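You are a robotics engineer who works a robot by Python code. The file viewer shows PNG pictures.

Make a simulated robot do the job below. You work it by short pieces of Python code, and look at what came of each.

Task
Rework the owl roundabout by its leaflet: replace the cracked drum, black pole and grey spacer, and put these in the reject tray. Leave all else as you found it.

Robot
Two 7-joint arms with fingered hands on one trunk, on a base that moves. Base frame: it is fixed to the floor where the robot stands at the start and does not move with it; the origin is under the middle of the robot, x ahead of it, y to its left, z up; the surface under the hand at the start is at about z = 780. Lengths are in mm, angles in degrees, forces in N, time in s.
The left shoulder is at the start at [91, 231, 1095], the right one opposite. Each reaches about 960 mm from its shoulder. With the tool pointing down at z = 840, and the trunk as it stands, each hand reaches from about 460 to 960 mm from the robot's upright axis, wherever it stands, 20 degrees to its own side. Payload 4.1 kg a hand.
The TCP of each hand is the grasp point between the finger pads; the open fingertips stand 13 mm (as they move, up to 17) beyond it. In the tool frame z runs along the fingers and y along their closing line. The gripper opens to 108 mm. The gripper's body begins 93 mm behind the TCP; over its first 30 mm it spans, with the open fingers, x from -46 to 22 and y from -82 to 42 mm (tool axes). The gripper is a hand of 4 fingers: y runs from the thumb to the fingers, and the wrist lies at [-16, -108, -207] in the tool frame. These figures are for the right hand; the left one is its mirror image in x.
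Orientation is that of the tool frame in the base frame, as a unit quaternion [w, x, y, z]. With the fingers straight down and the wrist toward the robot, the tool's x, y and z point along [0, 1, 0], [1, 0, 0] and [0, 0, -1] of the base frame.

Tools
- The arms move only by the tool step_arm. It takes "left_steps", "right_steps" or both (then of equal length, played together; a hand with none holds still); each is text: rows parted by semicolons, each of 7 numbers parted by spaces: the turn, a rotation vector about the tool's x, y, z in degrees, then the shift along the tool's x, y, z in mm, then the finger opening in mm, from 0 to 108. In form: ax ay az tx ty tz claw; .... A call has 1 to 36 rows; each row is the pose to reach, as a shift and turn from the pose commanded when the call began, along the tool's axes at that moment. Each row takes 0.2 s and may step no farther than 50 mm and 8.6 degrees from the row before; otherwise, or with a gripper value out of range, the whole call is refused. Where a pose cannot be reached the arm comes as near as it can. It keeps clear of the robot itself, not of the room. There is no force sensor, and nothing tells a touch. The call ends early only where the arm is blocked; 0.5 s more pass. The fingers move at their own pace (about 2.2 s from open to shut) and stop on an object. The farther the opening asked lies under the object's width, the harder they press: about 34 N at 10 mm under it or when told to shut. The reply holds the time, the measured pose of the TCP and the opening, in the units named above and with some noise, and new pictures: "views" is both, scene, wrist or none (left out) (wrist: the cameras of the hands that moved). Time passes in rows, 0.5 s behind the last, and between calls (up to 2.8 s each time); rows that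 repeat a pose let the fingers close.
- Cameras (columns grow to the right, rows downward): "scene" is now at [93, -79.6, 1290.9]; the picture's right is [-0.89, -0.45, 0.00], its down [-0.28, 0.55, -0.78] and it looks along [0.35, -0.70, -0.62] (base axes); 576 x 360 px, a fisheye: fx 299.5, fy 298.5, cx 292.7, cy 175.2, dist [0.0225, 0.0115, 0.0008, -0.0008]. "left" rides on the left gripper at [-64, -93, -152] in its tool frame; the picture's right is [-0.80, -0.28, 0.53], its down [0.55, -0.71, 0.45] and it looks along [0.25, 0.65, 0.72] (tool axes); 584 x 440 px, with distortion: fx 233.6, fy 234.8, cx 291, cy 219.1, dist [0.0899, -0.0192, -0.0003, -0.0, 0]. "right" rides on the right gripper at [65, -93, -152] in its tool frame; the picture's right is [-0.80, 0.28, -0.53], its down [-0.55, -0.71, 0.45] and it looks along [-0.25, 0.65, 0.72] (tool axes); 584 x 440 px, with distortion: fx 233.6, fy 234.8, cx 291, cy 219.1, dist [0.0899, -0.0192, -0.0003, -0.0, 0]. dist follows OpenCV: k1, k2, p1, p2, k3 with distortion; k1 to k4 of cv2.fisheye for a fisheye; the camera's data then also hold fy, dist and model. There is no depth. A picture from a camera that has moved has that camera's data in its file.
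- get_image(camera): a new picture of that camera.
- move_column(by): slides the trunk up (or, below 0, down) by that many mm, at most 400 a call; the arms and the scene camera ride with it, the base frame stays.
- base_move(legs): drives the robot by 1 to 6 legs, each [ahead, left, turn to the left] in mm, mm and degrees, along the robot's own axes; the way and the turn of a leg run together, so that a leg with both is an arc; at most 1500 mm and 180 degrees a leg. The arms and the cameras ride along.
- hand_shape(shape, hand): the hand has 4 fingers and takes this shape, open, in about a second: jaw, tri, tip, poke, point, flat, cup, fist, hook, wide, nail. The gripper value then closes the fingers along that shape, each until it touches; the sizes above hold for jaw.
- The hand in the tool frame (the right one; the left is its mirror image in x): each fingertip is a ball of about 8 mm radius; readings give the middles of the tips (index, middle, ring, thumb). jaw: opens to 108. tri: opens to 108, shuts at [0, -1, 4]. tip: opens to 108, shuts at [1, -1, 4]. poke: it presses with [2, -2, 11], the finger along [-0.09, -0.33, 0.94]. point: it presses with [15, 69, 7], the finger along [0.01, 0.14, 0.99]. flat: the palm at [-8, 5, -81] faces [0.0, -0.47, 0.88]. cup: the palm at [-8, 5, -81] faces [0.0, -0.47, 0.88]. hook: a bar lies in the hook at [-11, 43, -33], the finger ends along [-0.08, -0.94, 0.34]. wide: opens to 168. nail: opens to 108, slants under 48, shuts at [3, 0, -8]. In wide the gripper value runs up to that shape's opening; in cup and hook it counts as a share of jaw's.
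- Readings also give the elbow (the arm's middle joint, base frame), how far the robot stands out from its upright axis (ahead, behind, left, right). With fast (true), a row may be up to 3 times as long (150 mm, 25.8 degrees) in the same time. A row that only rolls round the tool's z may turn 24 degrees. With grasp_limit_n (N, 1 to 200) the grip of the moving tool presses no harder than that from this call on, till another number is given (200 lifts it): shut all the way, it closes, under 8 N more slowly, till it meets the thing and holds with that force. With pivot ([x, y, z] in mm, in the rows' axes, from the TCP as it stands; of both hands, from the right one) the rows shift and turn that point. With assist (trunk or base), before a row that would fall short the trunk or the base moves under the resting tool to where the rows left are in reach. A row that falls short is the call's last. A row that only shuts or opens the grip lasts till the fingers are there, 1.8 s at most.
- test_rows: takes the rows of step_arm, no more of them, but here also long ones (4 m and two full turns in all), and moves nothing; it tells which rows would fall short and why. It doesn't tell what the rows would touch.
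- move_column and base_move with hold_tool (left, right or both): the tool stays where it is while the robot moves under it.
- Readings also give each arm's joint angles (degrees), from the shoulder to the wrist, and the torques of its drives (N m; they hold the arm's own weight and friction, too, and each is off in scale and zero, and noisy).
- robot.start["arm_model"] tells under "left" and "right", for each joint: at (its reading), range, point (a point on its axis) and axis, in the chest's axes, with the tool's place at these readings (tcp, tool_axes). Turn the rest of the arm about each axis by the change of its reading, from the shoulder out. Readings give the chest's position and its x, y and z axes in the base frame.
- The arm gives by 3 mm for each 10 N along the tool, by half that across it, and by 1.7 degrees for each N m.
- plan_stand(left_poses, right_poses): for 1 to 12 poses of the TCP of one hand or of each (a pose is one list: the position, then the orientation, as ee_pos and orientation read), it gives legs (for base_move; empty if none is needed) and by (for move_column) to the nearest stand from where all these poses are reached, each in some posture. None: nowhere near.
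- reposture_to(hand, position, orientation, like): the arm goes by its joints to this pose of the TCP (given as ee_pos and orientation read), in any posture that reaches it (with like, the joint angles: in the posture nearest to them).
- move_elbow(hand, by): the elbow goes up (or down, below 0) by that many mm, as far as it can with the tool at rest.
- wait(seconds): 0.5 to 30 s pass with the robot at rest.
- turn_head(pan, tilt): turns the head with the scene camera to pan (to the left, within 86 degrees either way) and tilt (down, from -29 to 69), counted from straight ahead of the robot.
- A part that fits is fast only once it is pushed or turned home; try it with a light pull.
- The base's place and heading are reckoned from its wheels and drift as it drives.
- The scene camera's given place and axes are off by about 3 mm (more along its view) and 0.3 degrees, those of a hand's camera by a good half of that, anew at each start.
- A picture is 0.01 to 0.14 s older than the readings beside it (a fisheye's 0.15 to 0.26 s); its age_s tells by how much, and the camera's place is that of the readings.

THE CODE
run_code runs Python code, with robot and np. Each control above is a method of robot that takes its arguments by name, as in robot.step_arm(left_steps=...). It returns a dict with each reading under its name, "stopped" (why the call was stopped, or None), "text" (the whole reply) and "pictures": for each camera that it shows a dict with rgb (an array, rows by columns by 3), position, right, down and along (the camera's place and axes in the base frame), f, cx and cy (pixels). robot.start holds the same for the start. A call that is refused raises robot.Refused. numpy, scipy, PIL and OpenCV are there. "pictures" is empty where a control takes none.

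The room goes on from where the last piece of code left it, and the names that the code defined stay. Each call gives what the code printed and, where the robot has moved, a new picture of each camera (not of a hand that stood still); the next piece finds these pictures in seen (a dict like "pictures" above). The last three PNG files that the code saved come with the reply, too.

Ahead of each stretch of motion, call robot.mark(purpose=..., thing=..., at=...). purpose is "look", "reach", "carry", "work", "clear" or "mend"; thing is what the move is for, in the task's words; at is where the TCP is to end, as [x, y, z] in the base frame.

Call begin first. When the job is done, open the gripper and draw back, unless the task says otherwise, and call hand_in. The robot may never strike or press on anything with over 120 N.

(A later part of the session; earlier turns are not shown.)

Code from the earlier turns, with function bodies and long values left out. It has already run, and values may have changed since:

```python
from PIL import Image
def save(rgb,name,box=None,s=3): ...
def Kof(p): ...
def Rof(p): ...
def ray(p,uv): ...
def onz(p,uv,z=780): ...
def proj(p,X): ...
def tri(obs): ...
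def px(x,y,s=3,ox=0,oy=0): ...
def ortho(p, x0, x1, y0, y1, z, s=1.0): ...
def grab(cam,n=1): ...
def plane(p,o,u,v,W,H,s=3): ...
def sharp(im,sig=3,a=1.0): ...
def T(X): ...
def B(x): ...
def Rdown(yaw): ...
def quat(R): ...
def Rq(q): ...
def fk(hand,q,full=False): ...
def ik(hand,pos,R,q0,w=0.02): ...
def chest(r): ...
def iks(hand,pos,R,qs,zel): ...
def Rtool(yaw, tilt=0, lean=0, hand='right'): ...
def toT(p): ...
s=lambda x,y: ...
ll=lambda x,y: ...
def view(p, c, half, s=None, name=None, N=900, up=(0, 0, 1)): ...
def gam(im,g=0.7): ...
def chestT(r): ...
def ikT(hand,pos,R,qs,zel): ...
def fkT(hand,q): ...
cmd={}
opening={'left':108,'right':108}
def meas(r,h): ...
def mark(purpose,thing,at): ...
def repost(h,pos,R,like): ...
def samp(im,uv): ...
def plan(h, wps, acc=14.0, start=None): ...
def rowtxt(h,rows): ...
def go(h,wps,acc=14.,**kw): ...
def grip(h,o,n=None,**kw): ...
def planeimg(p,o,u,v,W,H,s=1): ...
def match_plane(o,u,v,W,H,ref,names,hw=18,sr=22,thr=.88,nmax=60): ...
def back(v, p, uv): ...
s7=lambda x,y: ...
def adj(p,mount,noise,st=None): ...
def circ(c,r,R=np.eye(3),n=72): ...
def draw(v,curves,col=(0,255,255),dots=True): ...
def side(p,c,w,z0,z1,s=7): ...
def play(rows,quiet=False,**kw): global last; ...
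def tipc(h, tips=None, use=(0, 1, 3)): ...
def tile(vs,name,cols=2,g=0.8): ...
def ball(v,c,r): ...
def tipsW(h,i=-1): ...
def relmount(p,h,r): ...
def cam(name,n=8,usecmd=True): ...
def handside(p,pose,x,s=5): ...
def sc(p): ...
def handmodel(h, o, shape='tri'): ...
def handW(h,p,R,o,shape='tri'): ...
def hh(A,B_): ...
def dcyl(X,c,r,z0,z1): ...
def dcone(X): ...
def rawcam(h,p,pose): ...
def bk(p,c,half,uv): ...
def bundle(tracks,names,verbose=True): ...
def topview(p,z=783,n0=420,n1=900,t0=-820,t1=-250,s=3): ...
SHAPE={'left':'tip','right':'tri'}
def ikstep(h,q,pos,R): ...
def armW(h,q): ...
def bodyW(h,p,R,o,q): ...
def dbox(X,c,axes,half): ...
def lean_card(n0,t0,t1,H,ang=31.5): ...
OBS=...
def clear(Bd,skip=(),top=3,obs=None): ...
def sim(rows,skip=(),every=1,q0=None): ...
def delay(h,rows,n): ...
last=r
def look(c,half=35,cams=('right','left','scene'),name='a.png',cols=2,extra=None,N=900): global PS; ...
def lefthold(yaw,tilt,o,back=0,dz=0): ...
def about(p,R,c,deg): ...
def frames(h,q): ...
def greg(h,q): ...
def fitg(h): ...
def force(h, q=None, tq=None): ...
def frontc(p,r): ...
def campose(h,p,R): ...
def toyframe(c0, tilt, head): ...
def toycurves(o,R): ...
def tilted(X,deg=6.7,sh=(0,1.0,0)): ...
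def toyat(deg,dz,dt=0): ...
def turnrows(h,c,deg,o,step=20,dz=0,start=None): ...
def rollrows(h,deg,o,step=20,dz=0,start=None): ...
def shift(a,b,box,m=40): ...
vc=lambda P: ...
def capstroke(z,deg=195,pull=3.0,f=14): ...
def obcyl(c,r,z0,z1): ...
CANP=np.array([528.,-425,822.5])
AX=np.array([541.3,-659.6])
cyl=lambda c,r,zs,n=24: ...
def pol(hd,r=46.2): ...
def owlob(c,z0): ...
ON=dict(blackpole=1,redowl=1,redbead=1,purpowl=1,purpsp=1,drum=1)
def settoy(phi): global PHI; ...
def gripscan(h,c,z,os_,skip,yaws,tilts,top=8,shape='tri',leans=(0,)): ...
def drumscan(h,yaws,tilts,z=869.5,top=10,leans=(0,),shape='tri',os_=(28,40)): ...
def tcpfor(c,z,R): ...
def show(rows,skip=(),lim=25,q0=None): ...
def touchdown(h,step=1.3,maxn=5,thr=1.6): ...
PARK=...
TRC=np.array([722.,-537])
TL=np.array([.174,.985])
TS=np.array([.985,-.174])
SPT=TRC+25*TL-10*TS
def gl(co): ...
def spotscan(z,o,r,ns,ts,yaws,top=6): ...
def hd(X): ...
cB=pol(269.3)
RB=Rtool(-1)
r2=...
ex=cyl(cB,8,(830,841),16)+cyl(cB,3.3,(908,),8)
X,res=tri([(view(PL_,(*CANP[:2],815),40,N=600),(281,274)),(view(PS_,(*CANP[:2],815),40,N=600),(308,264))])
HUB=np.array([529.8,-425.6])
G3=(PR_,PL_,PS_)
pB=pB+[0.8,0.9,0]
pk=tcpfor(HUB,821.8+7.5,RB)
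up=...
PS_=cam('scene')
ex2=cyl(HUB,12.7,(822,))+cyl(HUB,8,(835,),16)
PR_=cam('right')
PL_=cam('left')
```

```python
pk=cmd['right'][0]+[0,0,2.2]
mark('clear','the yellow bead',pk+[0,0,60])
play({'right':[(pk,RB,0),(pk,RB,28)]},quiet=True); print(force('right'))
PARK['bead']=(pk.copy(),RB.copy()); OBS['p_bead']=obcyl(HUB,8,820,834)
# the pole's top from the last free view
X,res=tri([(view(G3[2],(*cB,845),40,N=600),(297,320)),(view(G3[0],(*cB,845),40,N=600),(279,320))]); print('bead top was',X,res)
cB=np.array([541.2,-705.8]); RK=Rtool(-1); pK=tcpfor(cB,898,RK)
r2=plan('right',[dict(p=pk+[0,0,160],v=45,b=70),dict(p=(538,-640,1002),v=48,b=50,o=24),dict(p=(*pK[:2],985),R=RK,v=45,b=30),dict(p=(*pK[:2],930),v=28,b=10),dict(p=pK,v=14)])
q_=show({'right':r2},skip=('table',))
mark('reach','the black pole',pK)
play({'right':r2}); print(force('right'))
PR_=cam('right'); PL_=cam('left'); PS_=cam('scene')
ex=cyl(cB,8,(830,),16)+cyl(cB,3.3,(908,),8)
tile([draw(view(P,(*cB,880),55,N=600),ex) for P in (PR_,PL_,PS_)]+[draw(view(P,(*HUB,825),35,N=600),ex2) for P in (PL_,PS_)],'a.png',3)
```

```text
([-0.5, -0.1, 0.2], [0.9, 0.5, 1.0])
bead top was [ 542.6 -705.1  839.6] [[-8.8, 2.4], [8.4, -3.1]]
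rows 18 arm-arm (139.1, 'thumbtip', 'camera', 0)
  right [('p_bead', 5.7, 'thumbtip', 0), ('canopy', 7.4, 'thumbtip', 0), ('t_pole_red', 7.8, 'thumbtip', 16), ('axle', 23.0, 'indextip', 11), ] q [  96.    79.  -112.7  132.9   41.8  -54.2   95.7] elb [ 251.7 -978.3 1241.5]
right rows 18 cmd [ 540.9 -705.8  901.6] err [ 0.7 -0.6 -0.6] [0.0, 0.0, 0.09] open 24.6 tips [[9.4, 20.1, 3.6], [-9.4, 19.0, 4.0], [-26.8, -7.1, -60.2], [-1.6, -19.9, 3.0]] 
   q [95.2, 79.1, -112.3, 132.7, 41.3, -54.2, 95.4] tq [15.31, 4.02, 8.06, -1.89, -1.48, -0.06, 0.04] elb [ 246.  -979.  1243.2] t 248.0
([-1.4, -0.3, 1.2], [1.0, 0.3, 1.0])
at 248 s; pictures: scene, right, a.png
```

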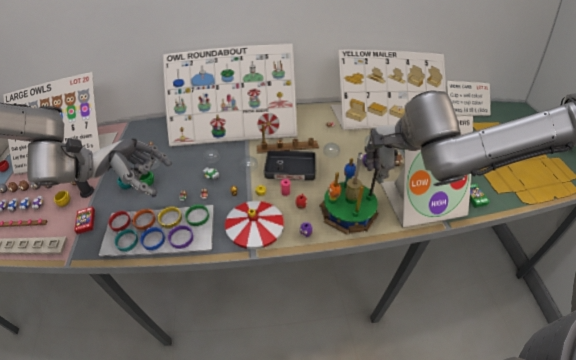

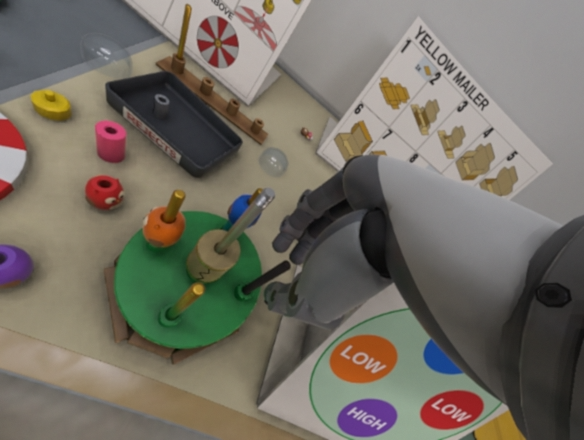

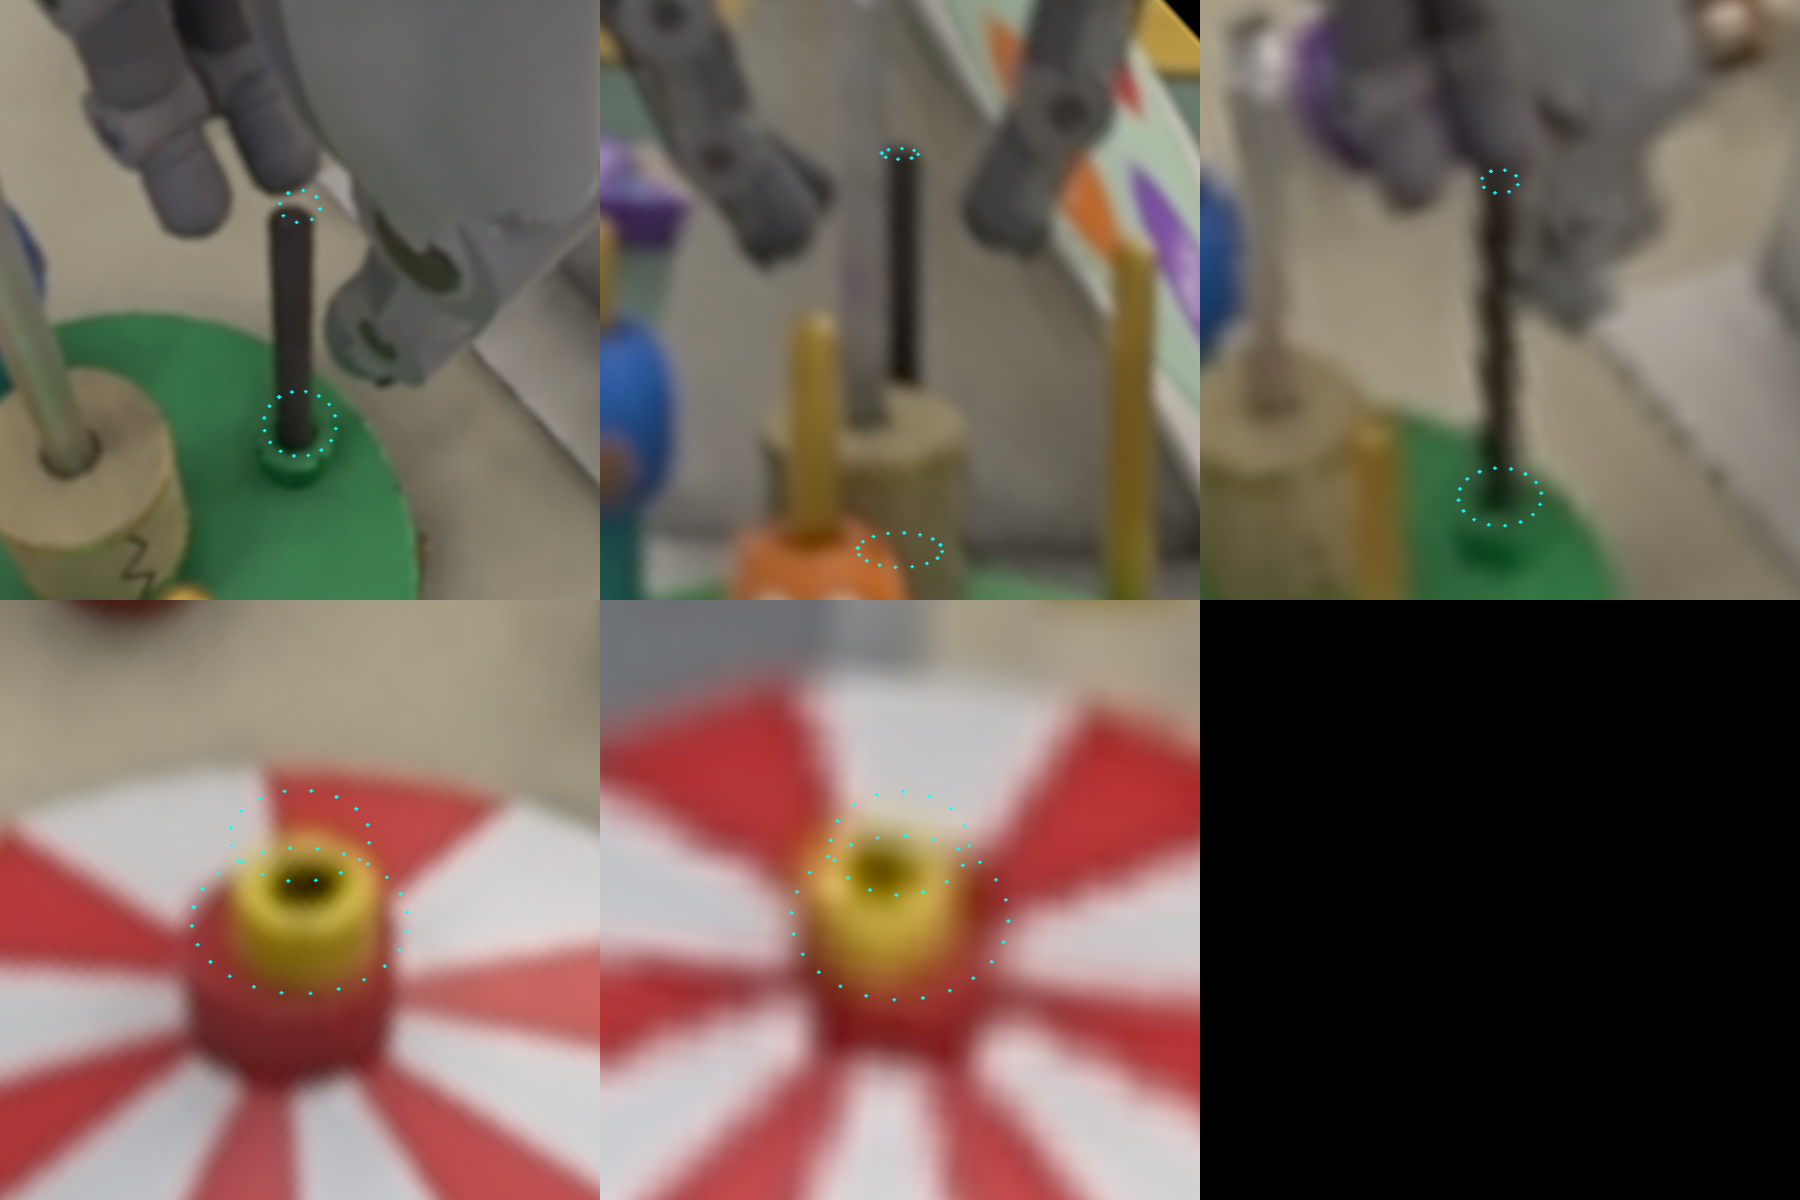

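```python
PR_=cam('right',16); PL_=cam('left',16); PS_=cam('scene',16)
V3=[view(P,(*cB,905),25,N=600) for P in (PR_,PL_,PS_)]
tips=[cmd['right'][0]+cmd['right'][1]@np.array(t) for t in last['right_fingertips']]
def withtips(v):
    w=draw(v,cyl(cB,3.3,(908,),8))
    for t in (tips[0],tips[1],tips[3]): w=draw(w,[ball(v,t,8)],col=(255,0,255))
    return w
tile([withtips(v) for v in V3],'a.png',3)
```

```text
at 248 s; pictures: a.png
```

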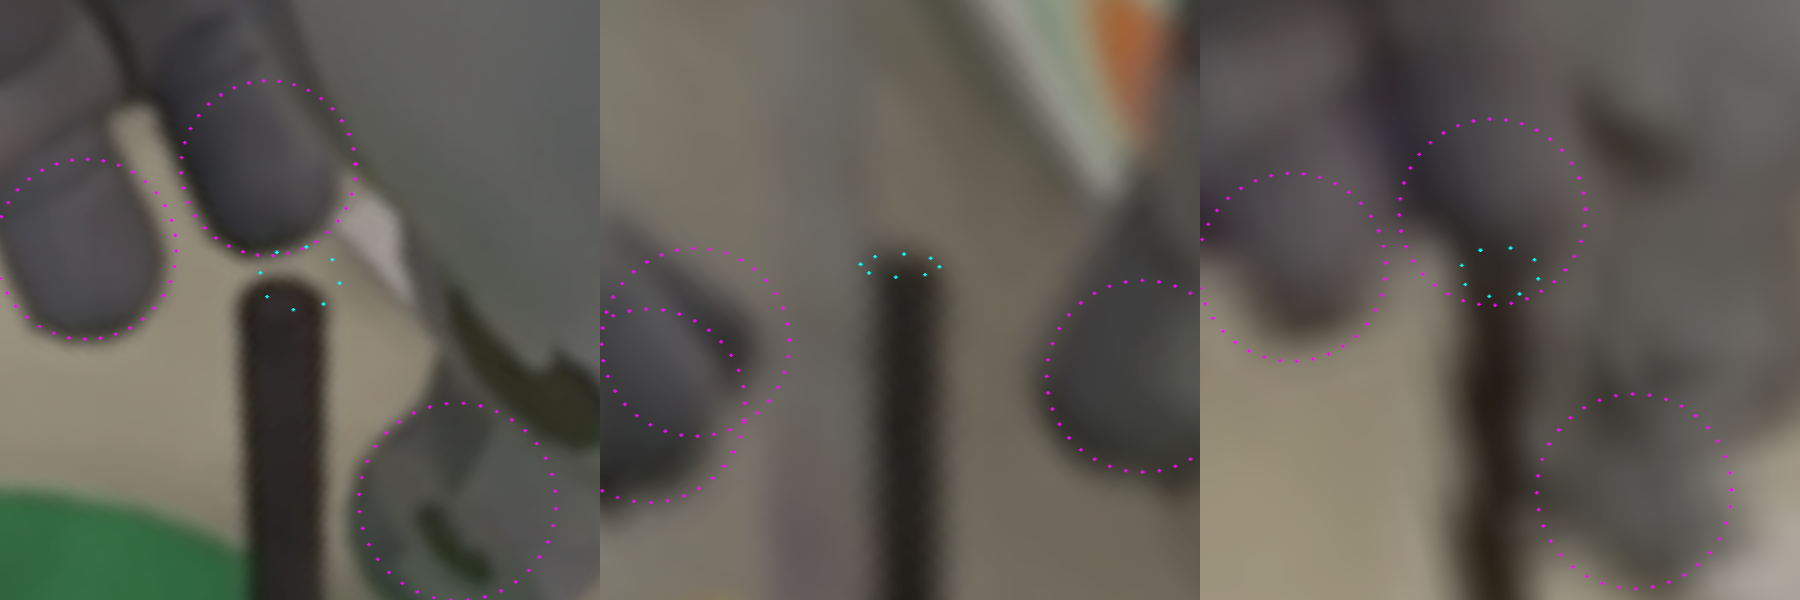

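```python
def shape(h,s):
    global last
    last=robot.hand_shape(shape=s,hand=h); SHAPE[h]=s; opening[h]=108
    print(h,s,last['stopped'],last[h+'_fingertips'],last['time'])
mark('reach','the black pole',pK)
shape('right','tip')
pK=pK+[-0.8,1.8,0]
play({'right':[(pK,RK,20)]},quiet=True)
grip('right',20)
PR_=cam('right',16); PL_=cam('left',16); PS_=cam('scene',16)
tips=[cmd['right'][0]+cmd['right'][1]@np.array(t) for t in last['right_fingertips']]
def withtips(v,ex,idx=(0,3)):
    w=draw(v,ex)
    for i in idx: w=draw(w,[ball(v,tips[i],8)],col=(255,0,255))
    return w
cc=(pK+RK@[0.8,0,0])[:2]
tile([withtips(view(P,(*cB,905),25,N=600),cyl(cc,3.3,(907.5,),8)) for P in (PR_,PL_,PS_)],'a.png',3)
```

```text
right tip None [[1.2, 60.4, 2.6], [-10.5, -3.5, -47.7], [-26.8, -7.1, -60.2], [-6.3, -59.9, 1.7]] 248.9
right rows 1 cmd [ 540.1 -704.   901.6] err [ 2.2 -2.3 -0.3] [0.0, 0.0, 0.09] open 21.6 tips [[-0.3, 16.4, 4.5], [-10.1, -3.6, -50.8], [-26.8, -7.1, -60.2], [-1.4, -18.6, 3.3]] 
   q [95.2, 79.0, -112.2, 132.9, 41.3, -54.4, 95.7] tq [16.04, 3.3, 8.01, -1.68, -1.42, -0.17, 0.07] elb [ 246.3 -979.9 1240.7] t 251.3
at 251 s; pictures: scene, right, a.png
```

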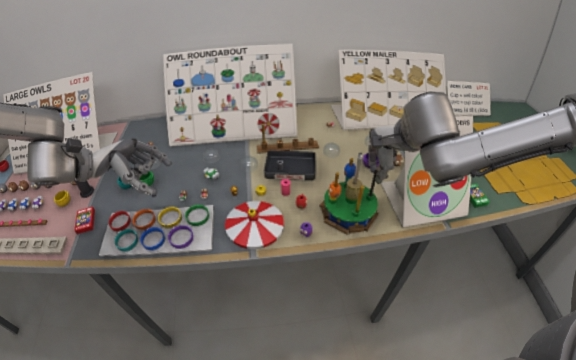

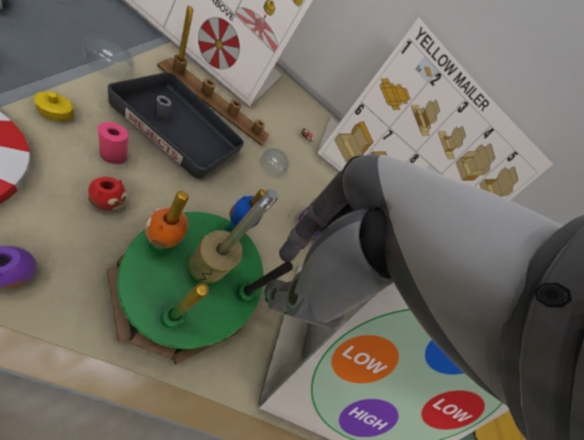

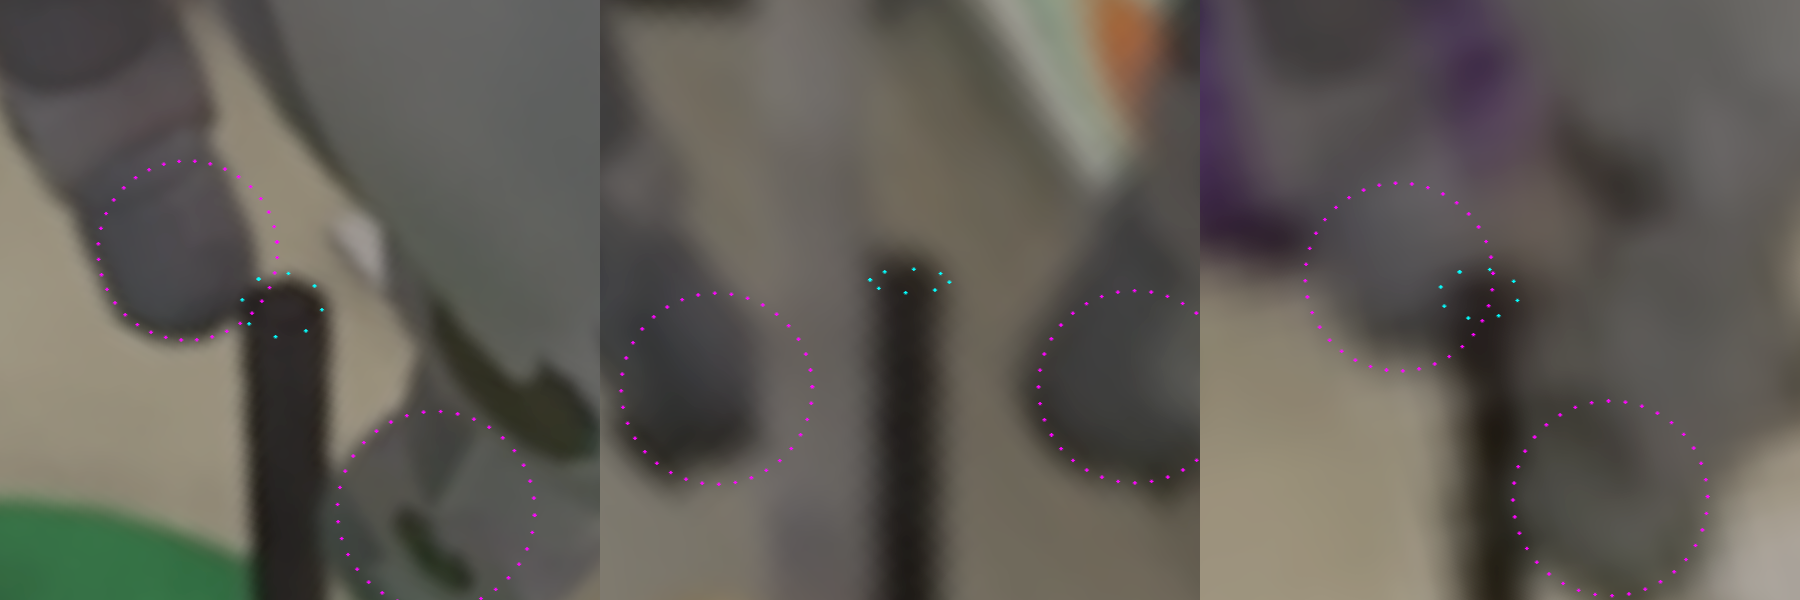

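```python
grip('right',0,12); print(force('right'))
PRa=cam('right',12); PLa=cam('left',12); PSa=cam('scene',12)
mark('work','the black pole: pull it out',pK+[0,0,4])
go('right',[dict(p=pK+[0,0,4],v=2)],acc=3); print(force('right'))
PR_=cam('right',12); PL_=cam('left',12); PS_=cam('scene',12)
tile([view(P,(541,-680,865),75,N=600) for P in (PRa,PLa,PSa,PR_,PL_,PS_)],'a.png',3)
```

```text
right rows 1 cmd [ 540.1 -704.   901.6] err [ 0.9 -0.2 -0.2] [0.0, 0.0, 0.09] open 5.2 tips [[1.4, 8.0, 4.1], [-8.6, -3.6, -55.9], [-26.9, -7.0, -65.1], [1.5, -10.0, 3.4]] 
   q [95.2, 78.8, -112.1, 132.9, 41.3, -54.6, 95.8] tq [15.88, 3.89, 8.09, -1.64, -1.44, -0.17, 0.03] elb [ 247.  -979.3 1240.8] t 252.8
([-0.3, 0.2, 0.2], [1.0, 0.3, 1.0])
right rows 3 cmd [ 540.1 -704.   905.6] err [-0.  -0.4 -0.7] [0.0, 0.0, 0.09] open 5.1 tips [[1.4, 8.0, 4.1], [-9.7, -3.0, -62.5], [-26.8, -4.8, -70.3], [0.6, -10.9, 3.6]] 
   q [95.6, 79.2, -111.9, 133.1, 41.9, -54.6, 95.3] tq [15.38, 2.87, 7.85, -1.51, -1.46, -0.25, 0.09] elb [ 246.  -980.9 1242.4] t 254.0
([-1.2, 0.0, 1.2], [1.0, 0.3, 1.0])
at 254 s; pictures: scene, right, a.png
```

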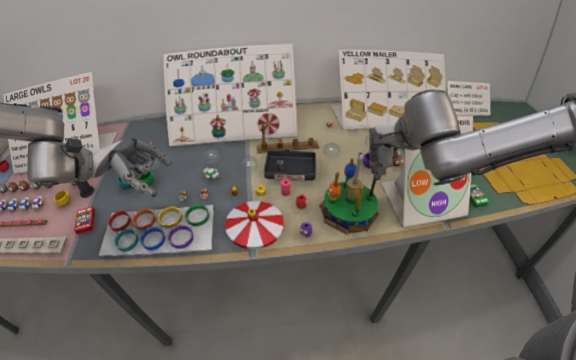

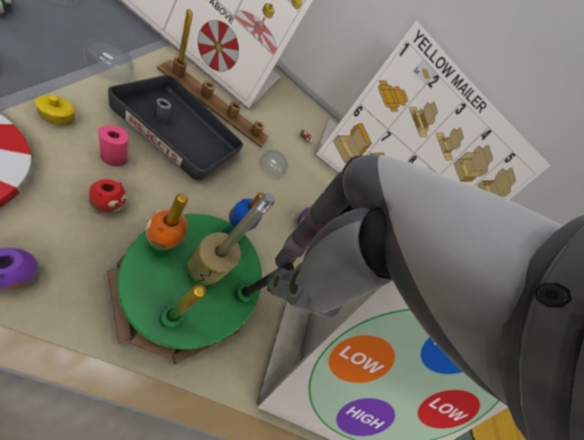

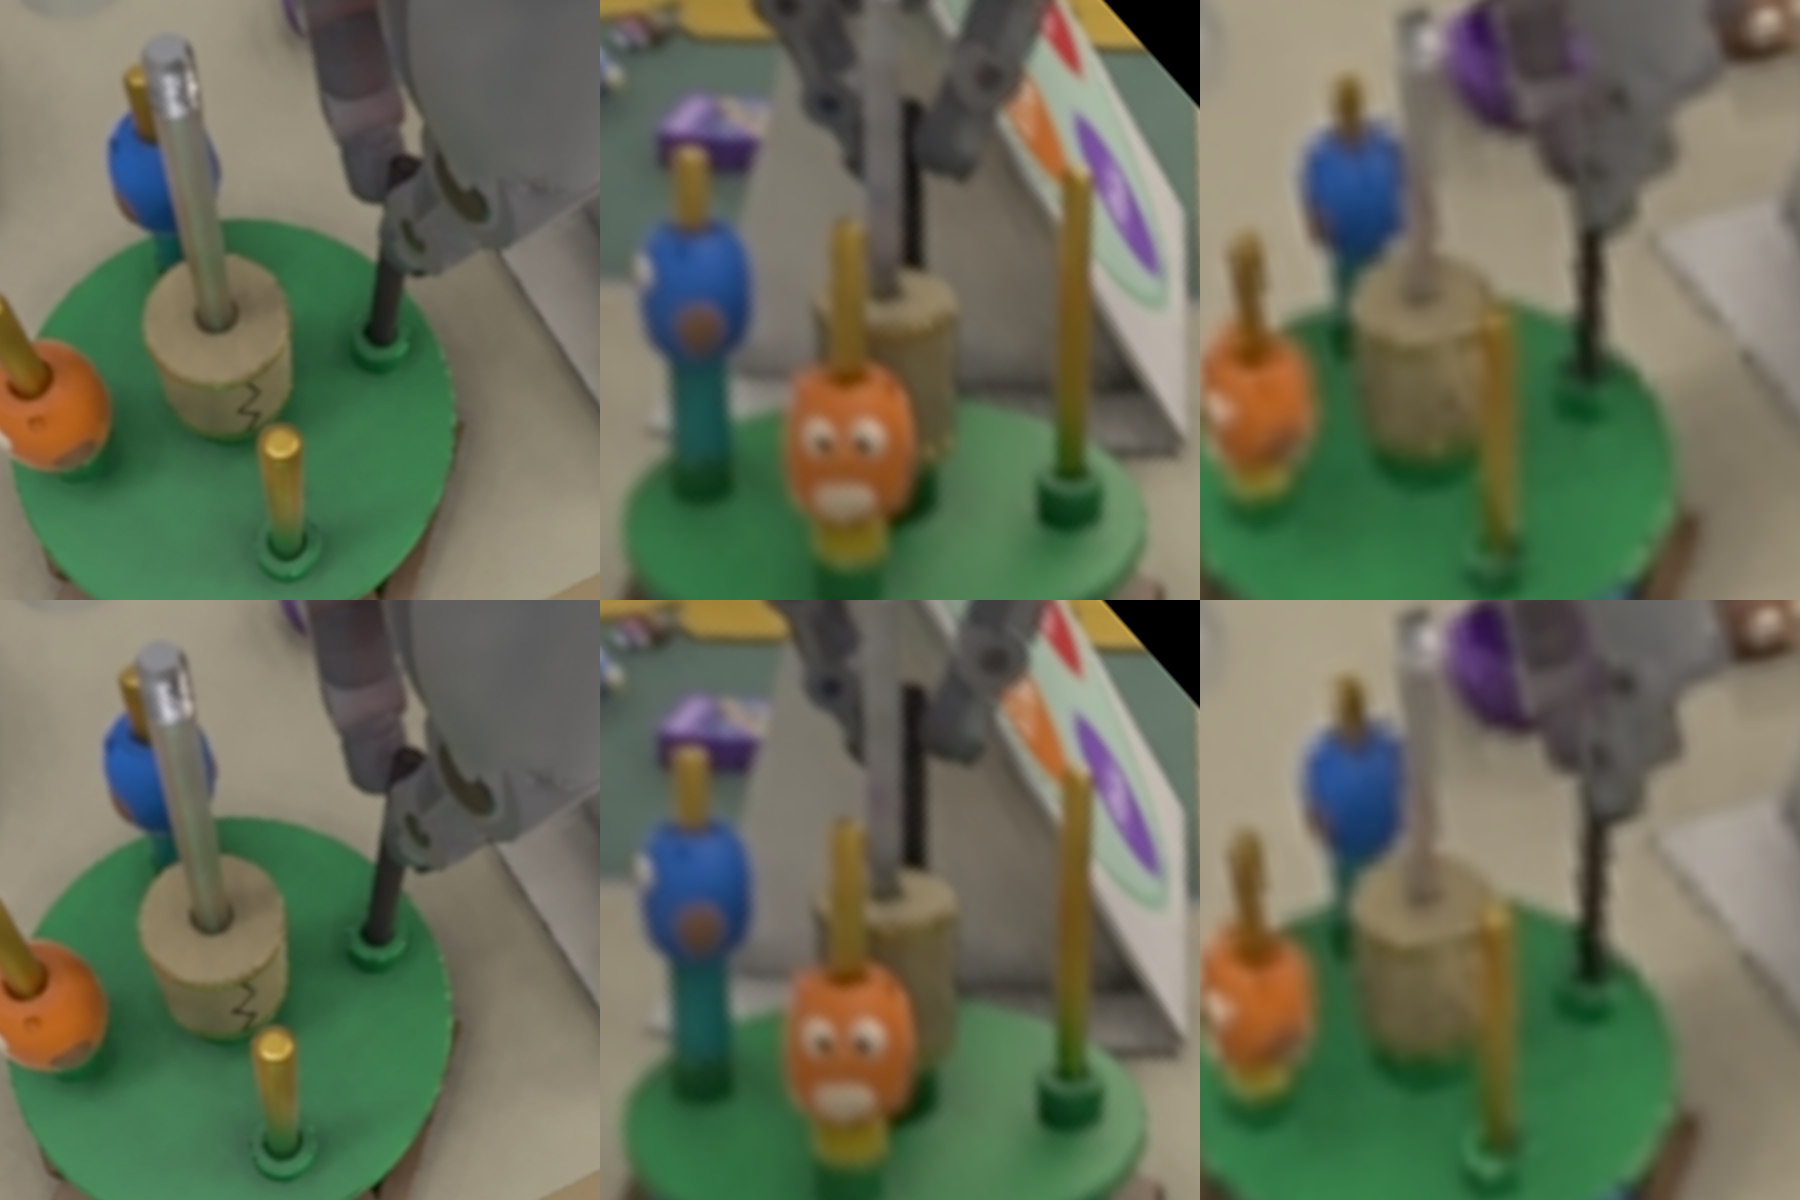

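```python
mark('carry','the black pole, to the reject tray',(735,-565,812))
go('right',[dict(p=pK+[0,0,112],v=25)],acc=6,grasp_limit_n=6); print(force('right'))
ON['blackpole']=0; settoy(269.8)
PR_=cam('right',16); PL_=cam('left',16); PS_=cam('scene',16); G4=(PR_,PL_,PS_)
cc=(pK+RK@[0.8,0,0])[:2]
ims=[side(PL_,cc,25,900,1030,7),side(PS_,cc,25,900,1030,7)]
Image.fromarray(np.hstack(ims)).save('b.png')
tile([draw(view(P,(541,-680,860),70,N=600),cyl(cB,8,(828,),16)) for P in (PR_,PL_,PS_)],'a.png',3)
```

```text
right rows 9 cmd [ 540.1 -704.  1013.6] err [ 0.7 -1.5  0.4] [0.0, 0.0, 0.09] open 3.3 tips [[0.5, 9.6, 4.9], [-8.7, -3.6, -58.2], [-26.0, -6.2, -65.3], [0.6, -10.9, 3.6]] 
   q [110.4, 83.4, -108.5, 133.8, 63.3, -58.4, 83.6] tq [14.88, 0.0, 8.34, -3.34, -1.65, -0.09, 0.09] elb [ 213.9 -978.  1294.8] t 256.3
([-0.5, 0.3, 0.0], [1.0, 0.3, 1.0])
at 256 s; pictures: scene, right, b.png, a.png
```

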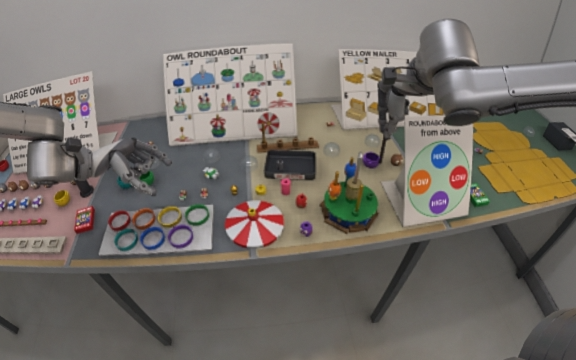

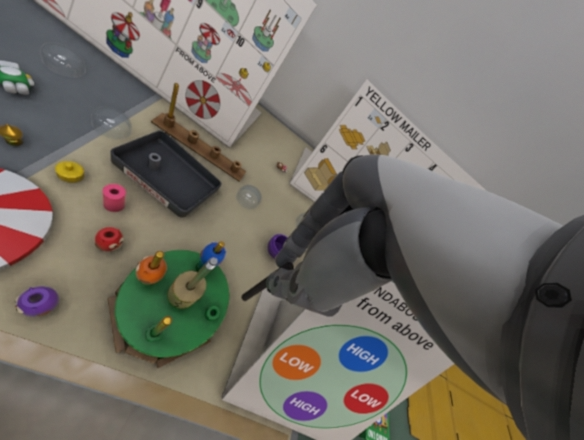

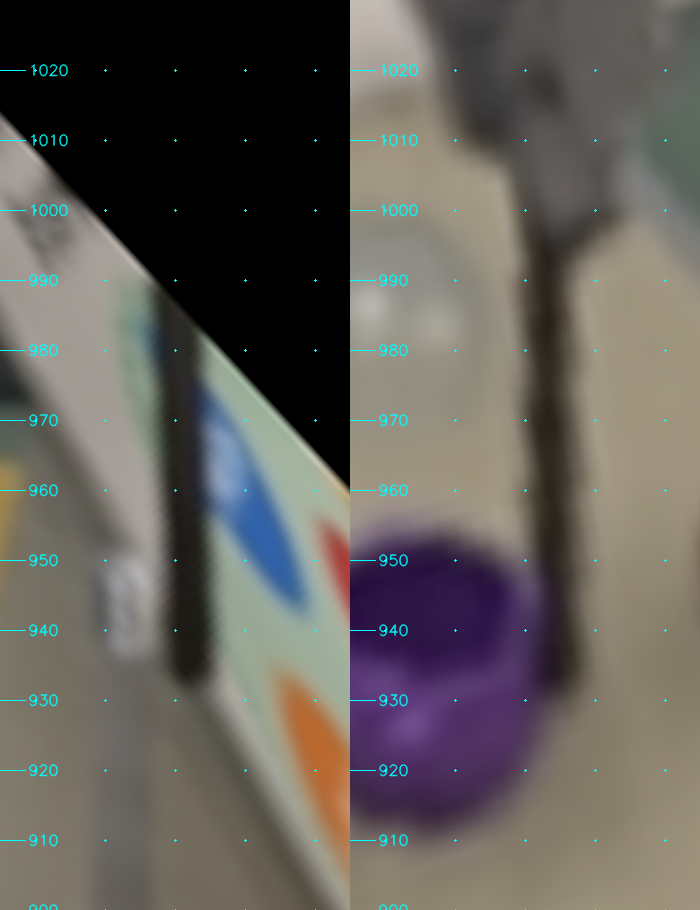

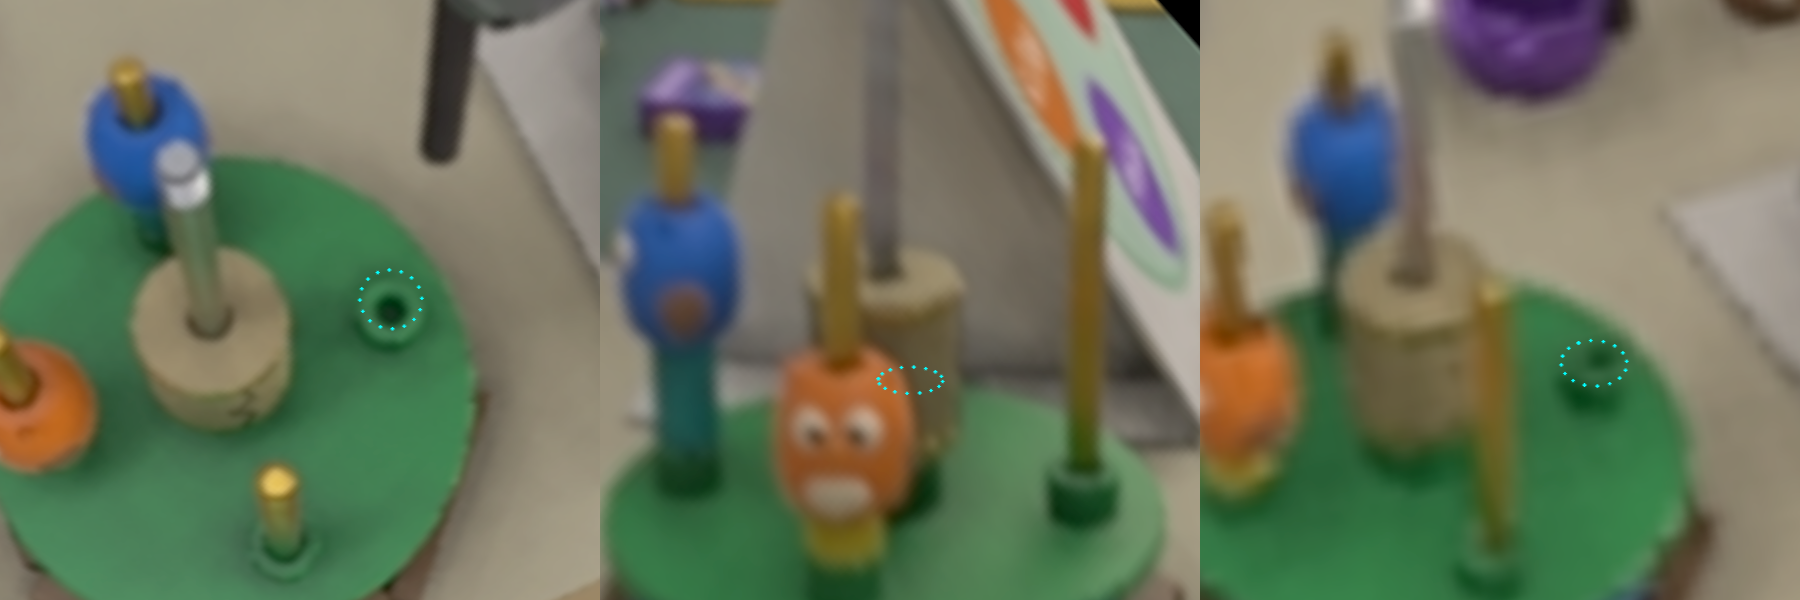

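```python
LP=77.5; ZF=781.6
OBS.pop('tray')
def trayob(X):
    d=X[:,:2]-TRC; u=np.abs(d@TL); v=np.abs(d@TS)
    sd=np.hypot(np.maximum(u-64,0),np.maximum(v-44,0))+np.minimum(np.maximum(u-64,v-44),0)
    a=np.abs(sd)-2; b=X[:,2]-802
    return np.hypot(np.maximum(a,0),np.maximum(b,0))+np.minimum(np.maximum(a,b),0)-X[:,3]
OBS['tray']=trayob; OBS['p_grey']=obcyl(SPT,8,780,809)
OBS['dome1']=obcyl((770,-660),24,780,803); OBS['dome2']=obcyl((745,-420),24,780,803)
def layplan(sg,t0=20,t1=28,a1=73):
    u=np.r_[TL*sg,0]; foot=np.r_[TRC+14*TS+42*sg*TL,ZF]
    def at(a,tl,extra=0):
        a=np.radians(a); R=Rtool(-10,sg*tl); tip=foot+[0,0,3.3*np.sin(a)]+(LP+extra)*(-u*np.sin(a)+np.array([0,0,np.cos(a)]))
        return tip-R@[0.8,0,3.6],R
    p1,R1=at(t0,t0)
    r1=plan('right',[dict(p=(630,-685,1012),R=Rtool(-5,sg*6),v=40,b=50),dict(p=p1+[0,0,110],R=R1,v=40,b=50),dict(p=p1+[0,0,8],v=28,b=2),dict(p=p1+[0,0,-0.5],v=6)])
    s=np.linspace(0,1,11)[1:]; s=(1-np.cos(np.pi*s))/2
    r2=[(*at(t0+(a1-t0)*x,t0+(t1-t0)*x,-0.8),0) for x in s]
    return r1,r2
for sg in (1,-1):
    r1,r2=layplan(sg); print(sg); show({'right':r1+r2+[(*r2[-1][:2],18)]},lim=35)
```

```text
1
rows 26 arm-arm (239.6, 'indextip', 'camera', 14)
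  right [('axle', -40.7, 'j6', 23), ('t_pole_blue', -0.9, 'j6', 24), ('tray', 4.6, 'indextip', 25), ('t_owl_blue', 7.5, 'j6', 24), ('t_pole_orange', 7.9, 'j6', 24), ('t_pole_purple', 12.1, 'j6', 24), ('t_drum', 15.2, 'j6', 24), ('table', 18.7, 'thumbtip', 25), ('t_owl_orange', 26.3, 'j6', 24), ('dome1', 28.3, 'ring', 24), ('p_grey', 34.2, 'thumbtip', 18), ] q [ 76.9  51.3 -98.6  91.2  36.7 -30.1 114.1] elb [ 369.  -879.  1108.2]
-1
rows 25 arm-arm (94.2, 'indextip', 'camera', 23)
  right [('p_grey', -8.3, 'thumbtip', 24), ('tray', 4.5, 'indextip', 24), ('table', 20.1, 'thumbtip', 23), ('rackpole', 27.5, 'index', 24)] q [  95.6   15.1 -116.1   65.    69.3  -71.4   81.4] elb [ 426.4 -625.5 1145.3]
at 256 s; pictures: none, as the robot has not moved
```

```python
r1,r2=layplan(1,t0=18,t1=0,a1=72); show({'right':r1+r2+[(*r2[-1][:2],18)]},lim=40)
print([np.round(r[0]).tolist() for r in r1])
```

```text
rows 26 arm-arm (211.7, 'indextip', 'camera', 24)
  right [('tray', 5.1, 'indextip', 25), ('table', 20.8, 'thumbtip', 24), ('axle', 26.9, 'fore', 24), ('t_pole_orange', 34.3, 'j6', 24), ('p_grey', 34.4, 'thumbtip', 19)] q [  91.7   40.3 -111.3   88.8   53.9  -50.8  100.5] elb [ 408.9 -791.  1170.2]
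[[546.0, -703.0, 1013.0], [565.0, -699.0, 1013.0], [596.0, -691.0, 1012.0], [630.0, -674.0, 1009.0], [656.0, -647.0, 1002.0], [677.0, -616.0, 994.0], [697.0, -585.0, 986.0], [714.0, -560.0, 979.0], [728.0, -540.0, 967.0], [736.0, -527.0, 945.0], [739.0, -524.0, 919.0], [739.0, -524.0, 892.0], [739.0, -524.0, 872.0], [739.0, -524.0, 863.0], [739.0, -524.0, 859.0]]
at 256 s; pictures: none, as the robot has not moved
```

```python
play({'right':r1}); print(force('right'))
foot=np.r_[TRC+14*TS+42*TL,ZF]
look((*TRC,815),85,extra=cyl(foot,3.3,(ZF,),8),cols=3,N=600)
```

```text
right rows 15 cmd [ 738.6 -523.5  859. ] err [-0.2 -0.2  2.2] [-0.19, 0.06, 0.22] open 5.2 tips [[1.6, 8.4, 3.8], [-9.2, -3.3, -58.4], [-26.0, -6.2, -65.3], [0.6, -10.9, 3.6]] 
   q [89.7, 45.0, -103.9, 91.5, 50.5, -41.5, 107.5] tq [21.99, 5.13, 7.81, -2.17, -1.08, -0.01, 0.04] elb [ 396.  -822.7 1172.2] t 259.8
([-2.0, -1.6, 5.0], [1.3, 0.6, 1.0])
at 260 s; pictures: scene, right, a.png
```

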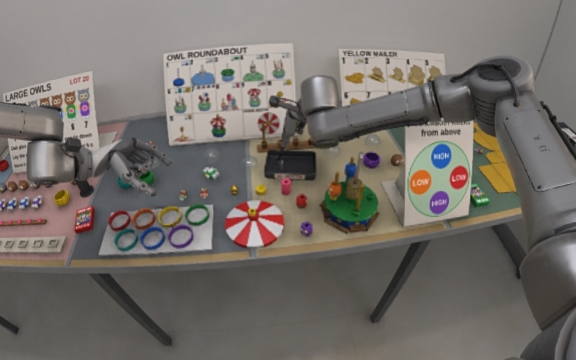

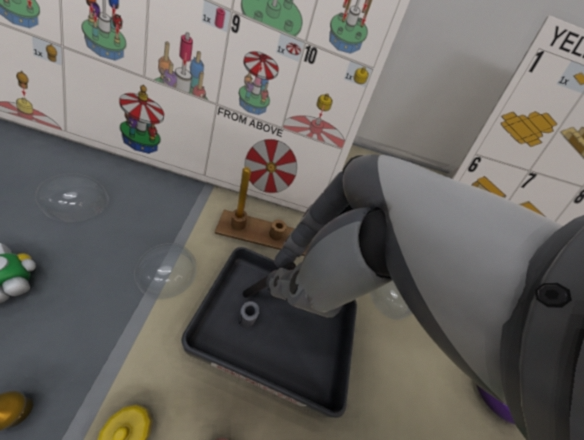

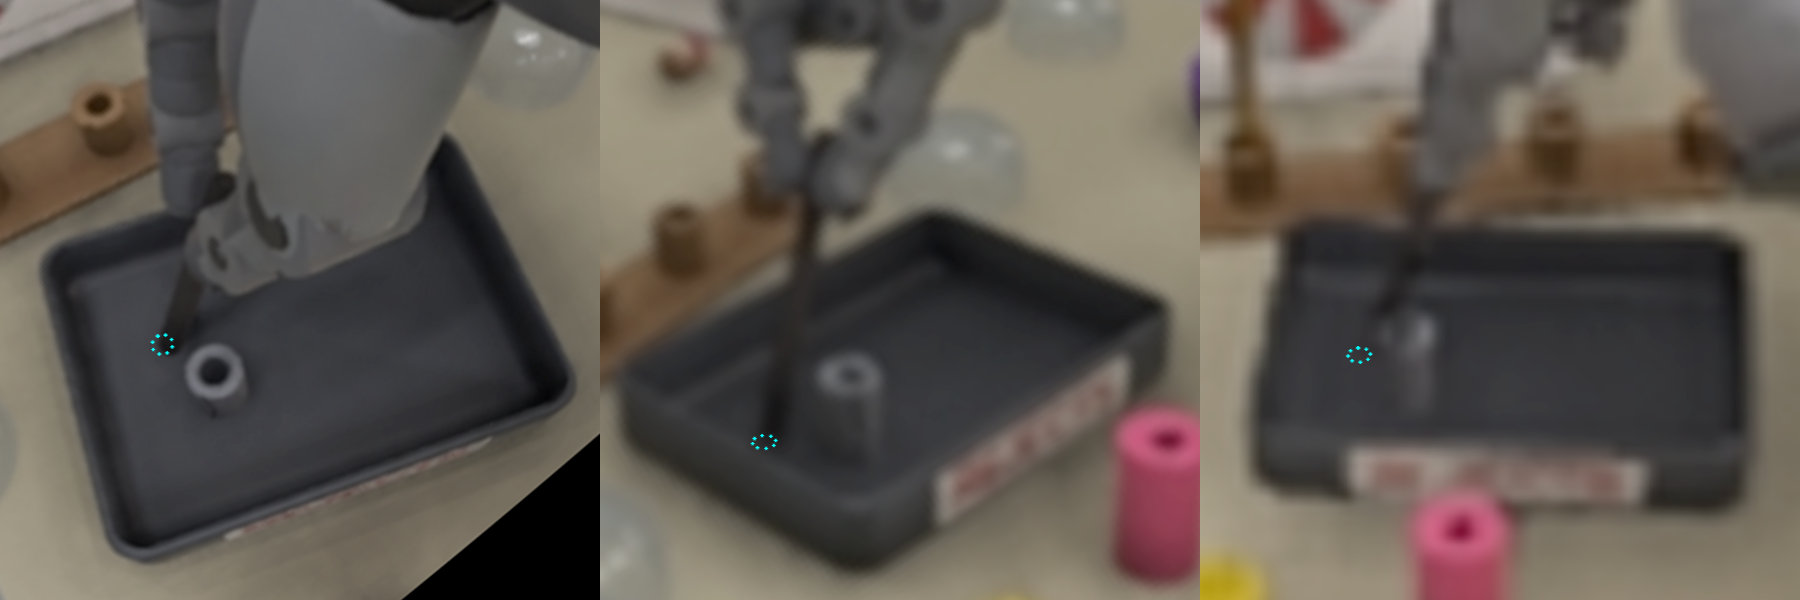

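```python
r2=[(p+[0,0,0.6],R,o) for p,R,o in r2]
play({'right':r2},grasp_limit_n=3.5); print(force('right'))
look((*TRC,800),85,cols=3,N=600)
```

```text
right rows 10 cmd [ 730.3 -570.7  812.6] err [-1.1  1.3 -1.2] [-0.24, 0.08, -0.02] open 0.0 tips [[2.2, 4.9, 4.5], [-8.8, -3.1, -57.5], [-27.2, -6.5, -66.9], [0.8, -7.2, 3.3]] 
   q [91.7, 40.4, -111.5, 89.0, 53.6, -51.0, 100.7] tq [25.29, 6.85, 7.89, -3.55, -1.27, -0.28, 0.05] elb [ 405.6 -789.8 1174.7] t 262.3
([0.1, 0.2, 0.1], [1.1, 0.3, 1.0])
at 262 s; pictures: scene, right, a.png
```

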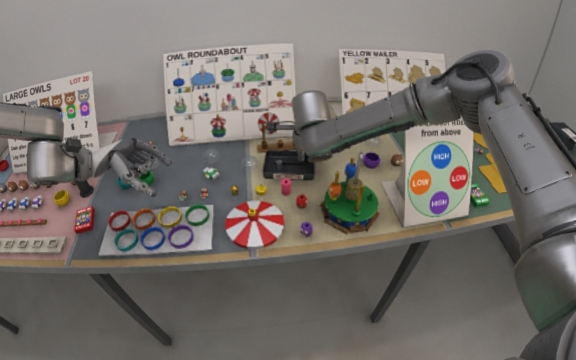

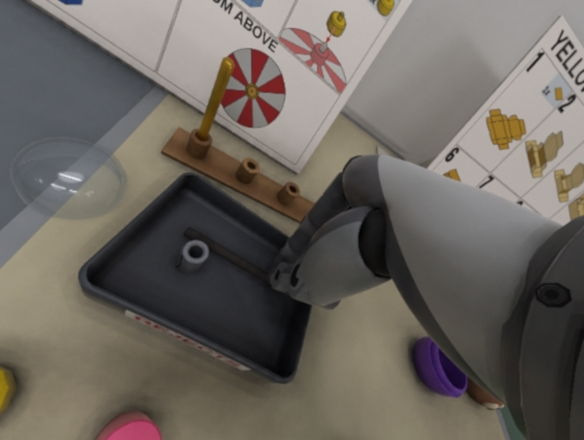

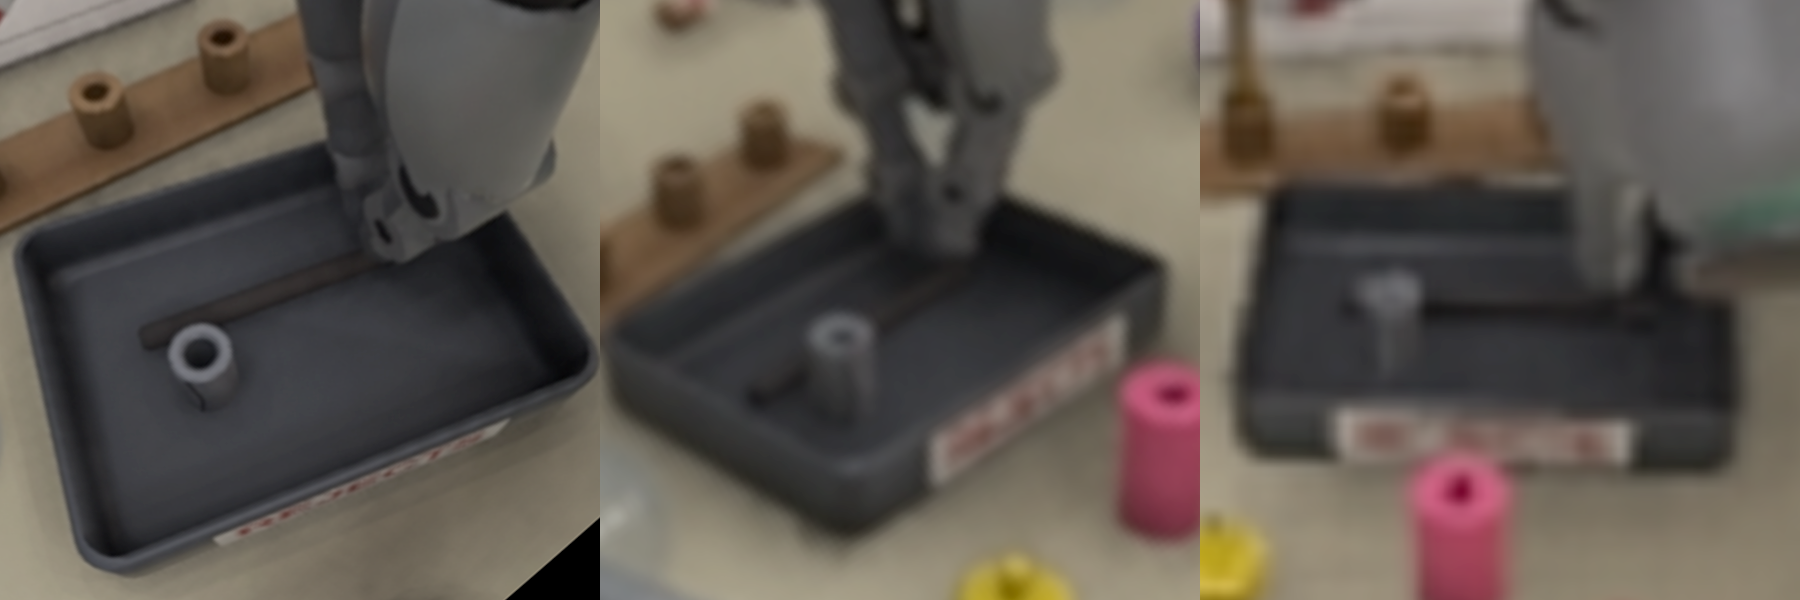

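```python
vr,vl,vs_=[view(P,(541,-680,860),70,N=600) for P in G4]
P4={}
for k,o in {'axle':[(vr,(179,160)),(vs_,(213,-8))],'purple':[(vr,(277,482)),(vl,(490,142)),(vs_,(293,290))],'blue':[(vr,(127,73)),(vl,(75,121)),(vs_,(137,43))],'sock':[(vr,(390,311)),(vs_,(396,362))],'drumtop':[(vr,(210,321)),(vl,(286,274)),(vs_,(210,274))]}.items():
    X,res=tri(o); P4[k]=X; print(k,X,hd(X),res)
settoy(269.8)
print('right',[o[:6] for o in drumscan('right',range(-62,-38,3),(16,19,22,25),z=869,top=4,shape='tip')])
for z in (872,877,882):
    print('left',z,[o[:6] for o in drumscan('left',range(35,75,4),(-8,-4,0,4,8,12),z=z,top=4,leans=(-12,-6,0,6,12),os_=(28,38))])
```

```text
axle [ 542.2 -659.4  955.8] (0.9, 10.5) [[4.4, 0.8], [-3.5, -0.6]]
purple [ 496.3 -655.2  909.1] (45.3, 174.5) [[-0.0, -6.6], [3.9, -1.6], [-2.1, 3.7]]
blue [ 588.  -661.5  908.2] (46.8, 357.6) [[-1.1, -7.2], [4.0, -0.4], [-1.3, 4.3]]
sock [ 536.8 -703.6  833. ] (44.2, 264.1) [[1.3, 0.0], [-1.4, 0.1]]
drumtop [ 541.1 -657.7  875.8] (2.0, 94.9) [[-3.2, -4.9], [2.0, -2.0], [1.6, 4.7]]
right [(8.8, -50, 19, 0, 't_pole_purple', 'thumb'), (8.3, -53, 22, 0, 't_owl_orange', 'thumbtip'), (8.3, -53, 19, 0, 't_owl_orange', 'thumbtip'), (6.9, -56, 19, 0, 't_owl_orange', 'thumbtip')]
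left 872 [(0.3, 55, -4, 0, 'axle', 'palm'), (0.3, 51, -4, 0, 'axle', 'palm'), (-0.0, 51, 0, 0, 'axle', 'palm'), (-0.0, 51, -8, -6, 't_owl_orange', 'middletip')]
left 877 [(3.2, 51, -4, 0, 't_owl_orange', 'middletip'), (3.1, 51, 0, 0, 't_owl_orange', 'middletip'), (3.0, 51, 4, 0, 't_owl_orange', 'middletip'), (2.6, 55, -4, 6, 'axle', 'palm')]
left 882 [(6.2, 55, -8, 6, 't_owl_blue', 'indextip'), (5.5, 55, -4, 6, 't_pole_orange', 'middle'), (4.7, 59, -8, 6, 't_pole_orange', 'middle'), (4.7, 55, -8, 0, 't_owl_orange', 'middletip')]
at 262 s; pictures: none, as the robot has not moved
```

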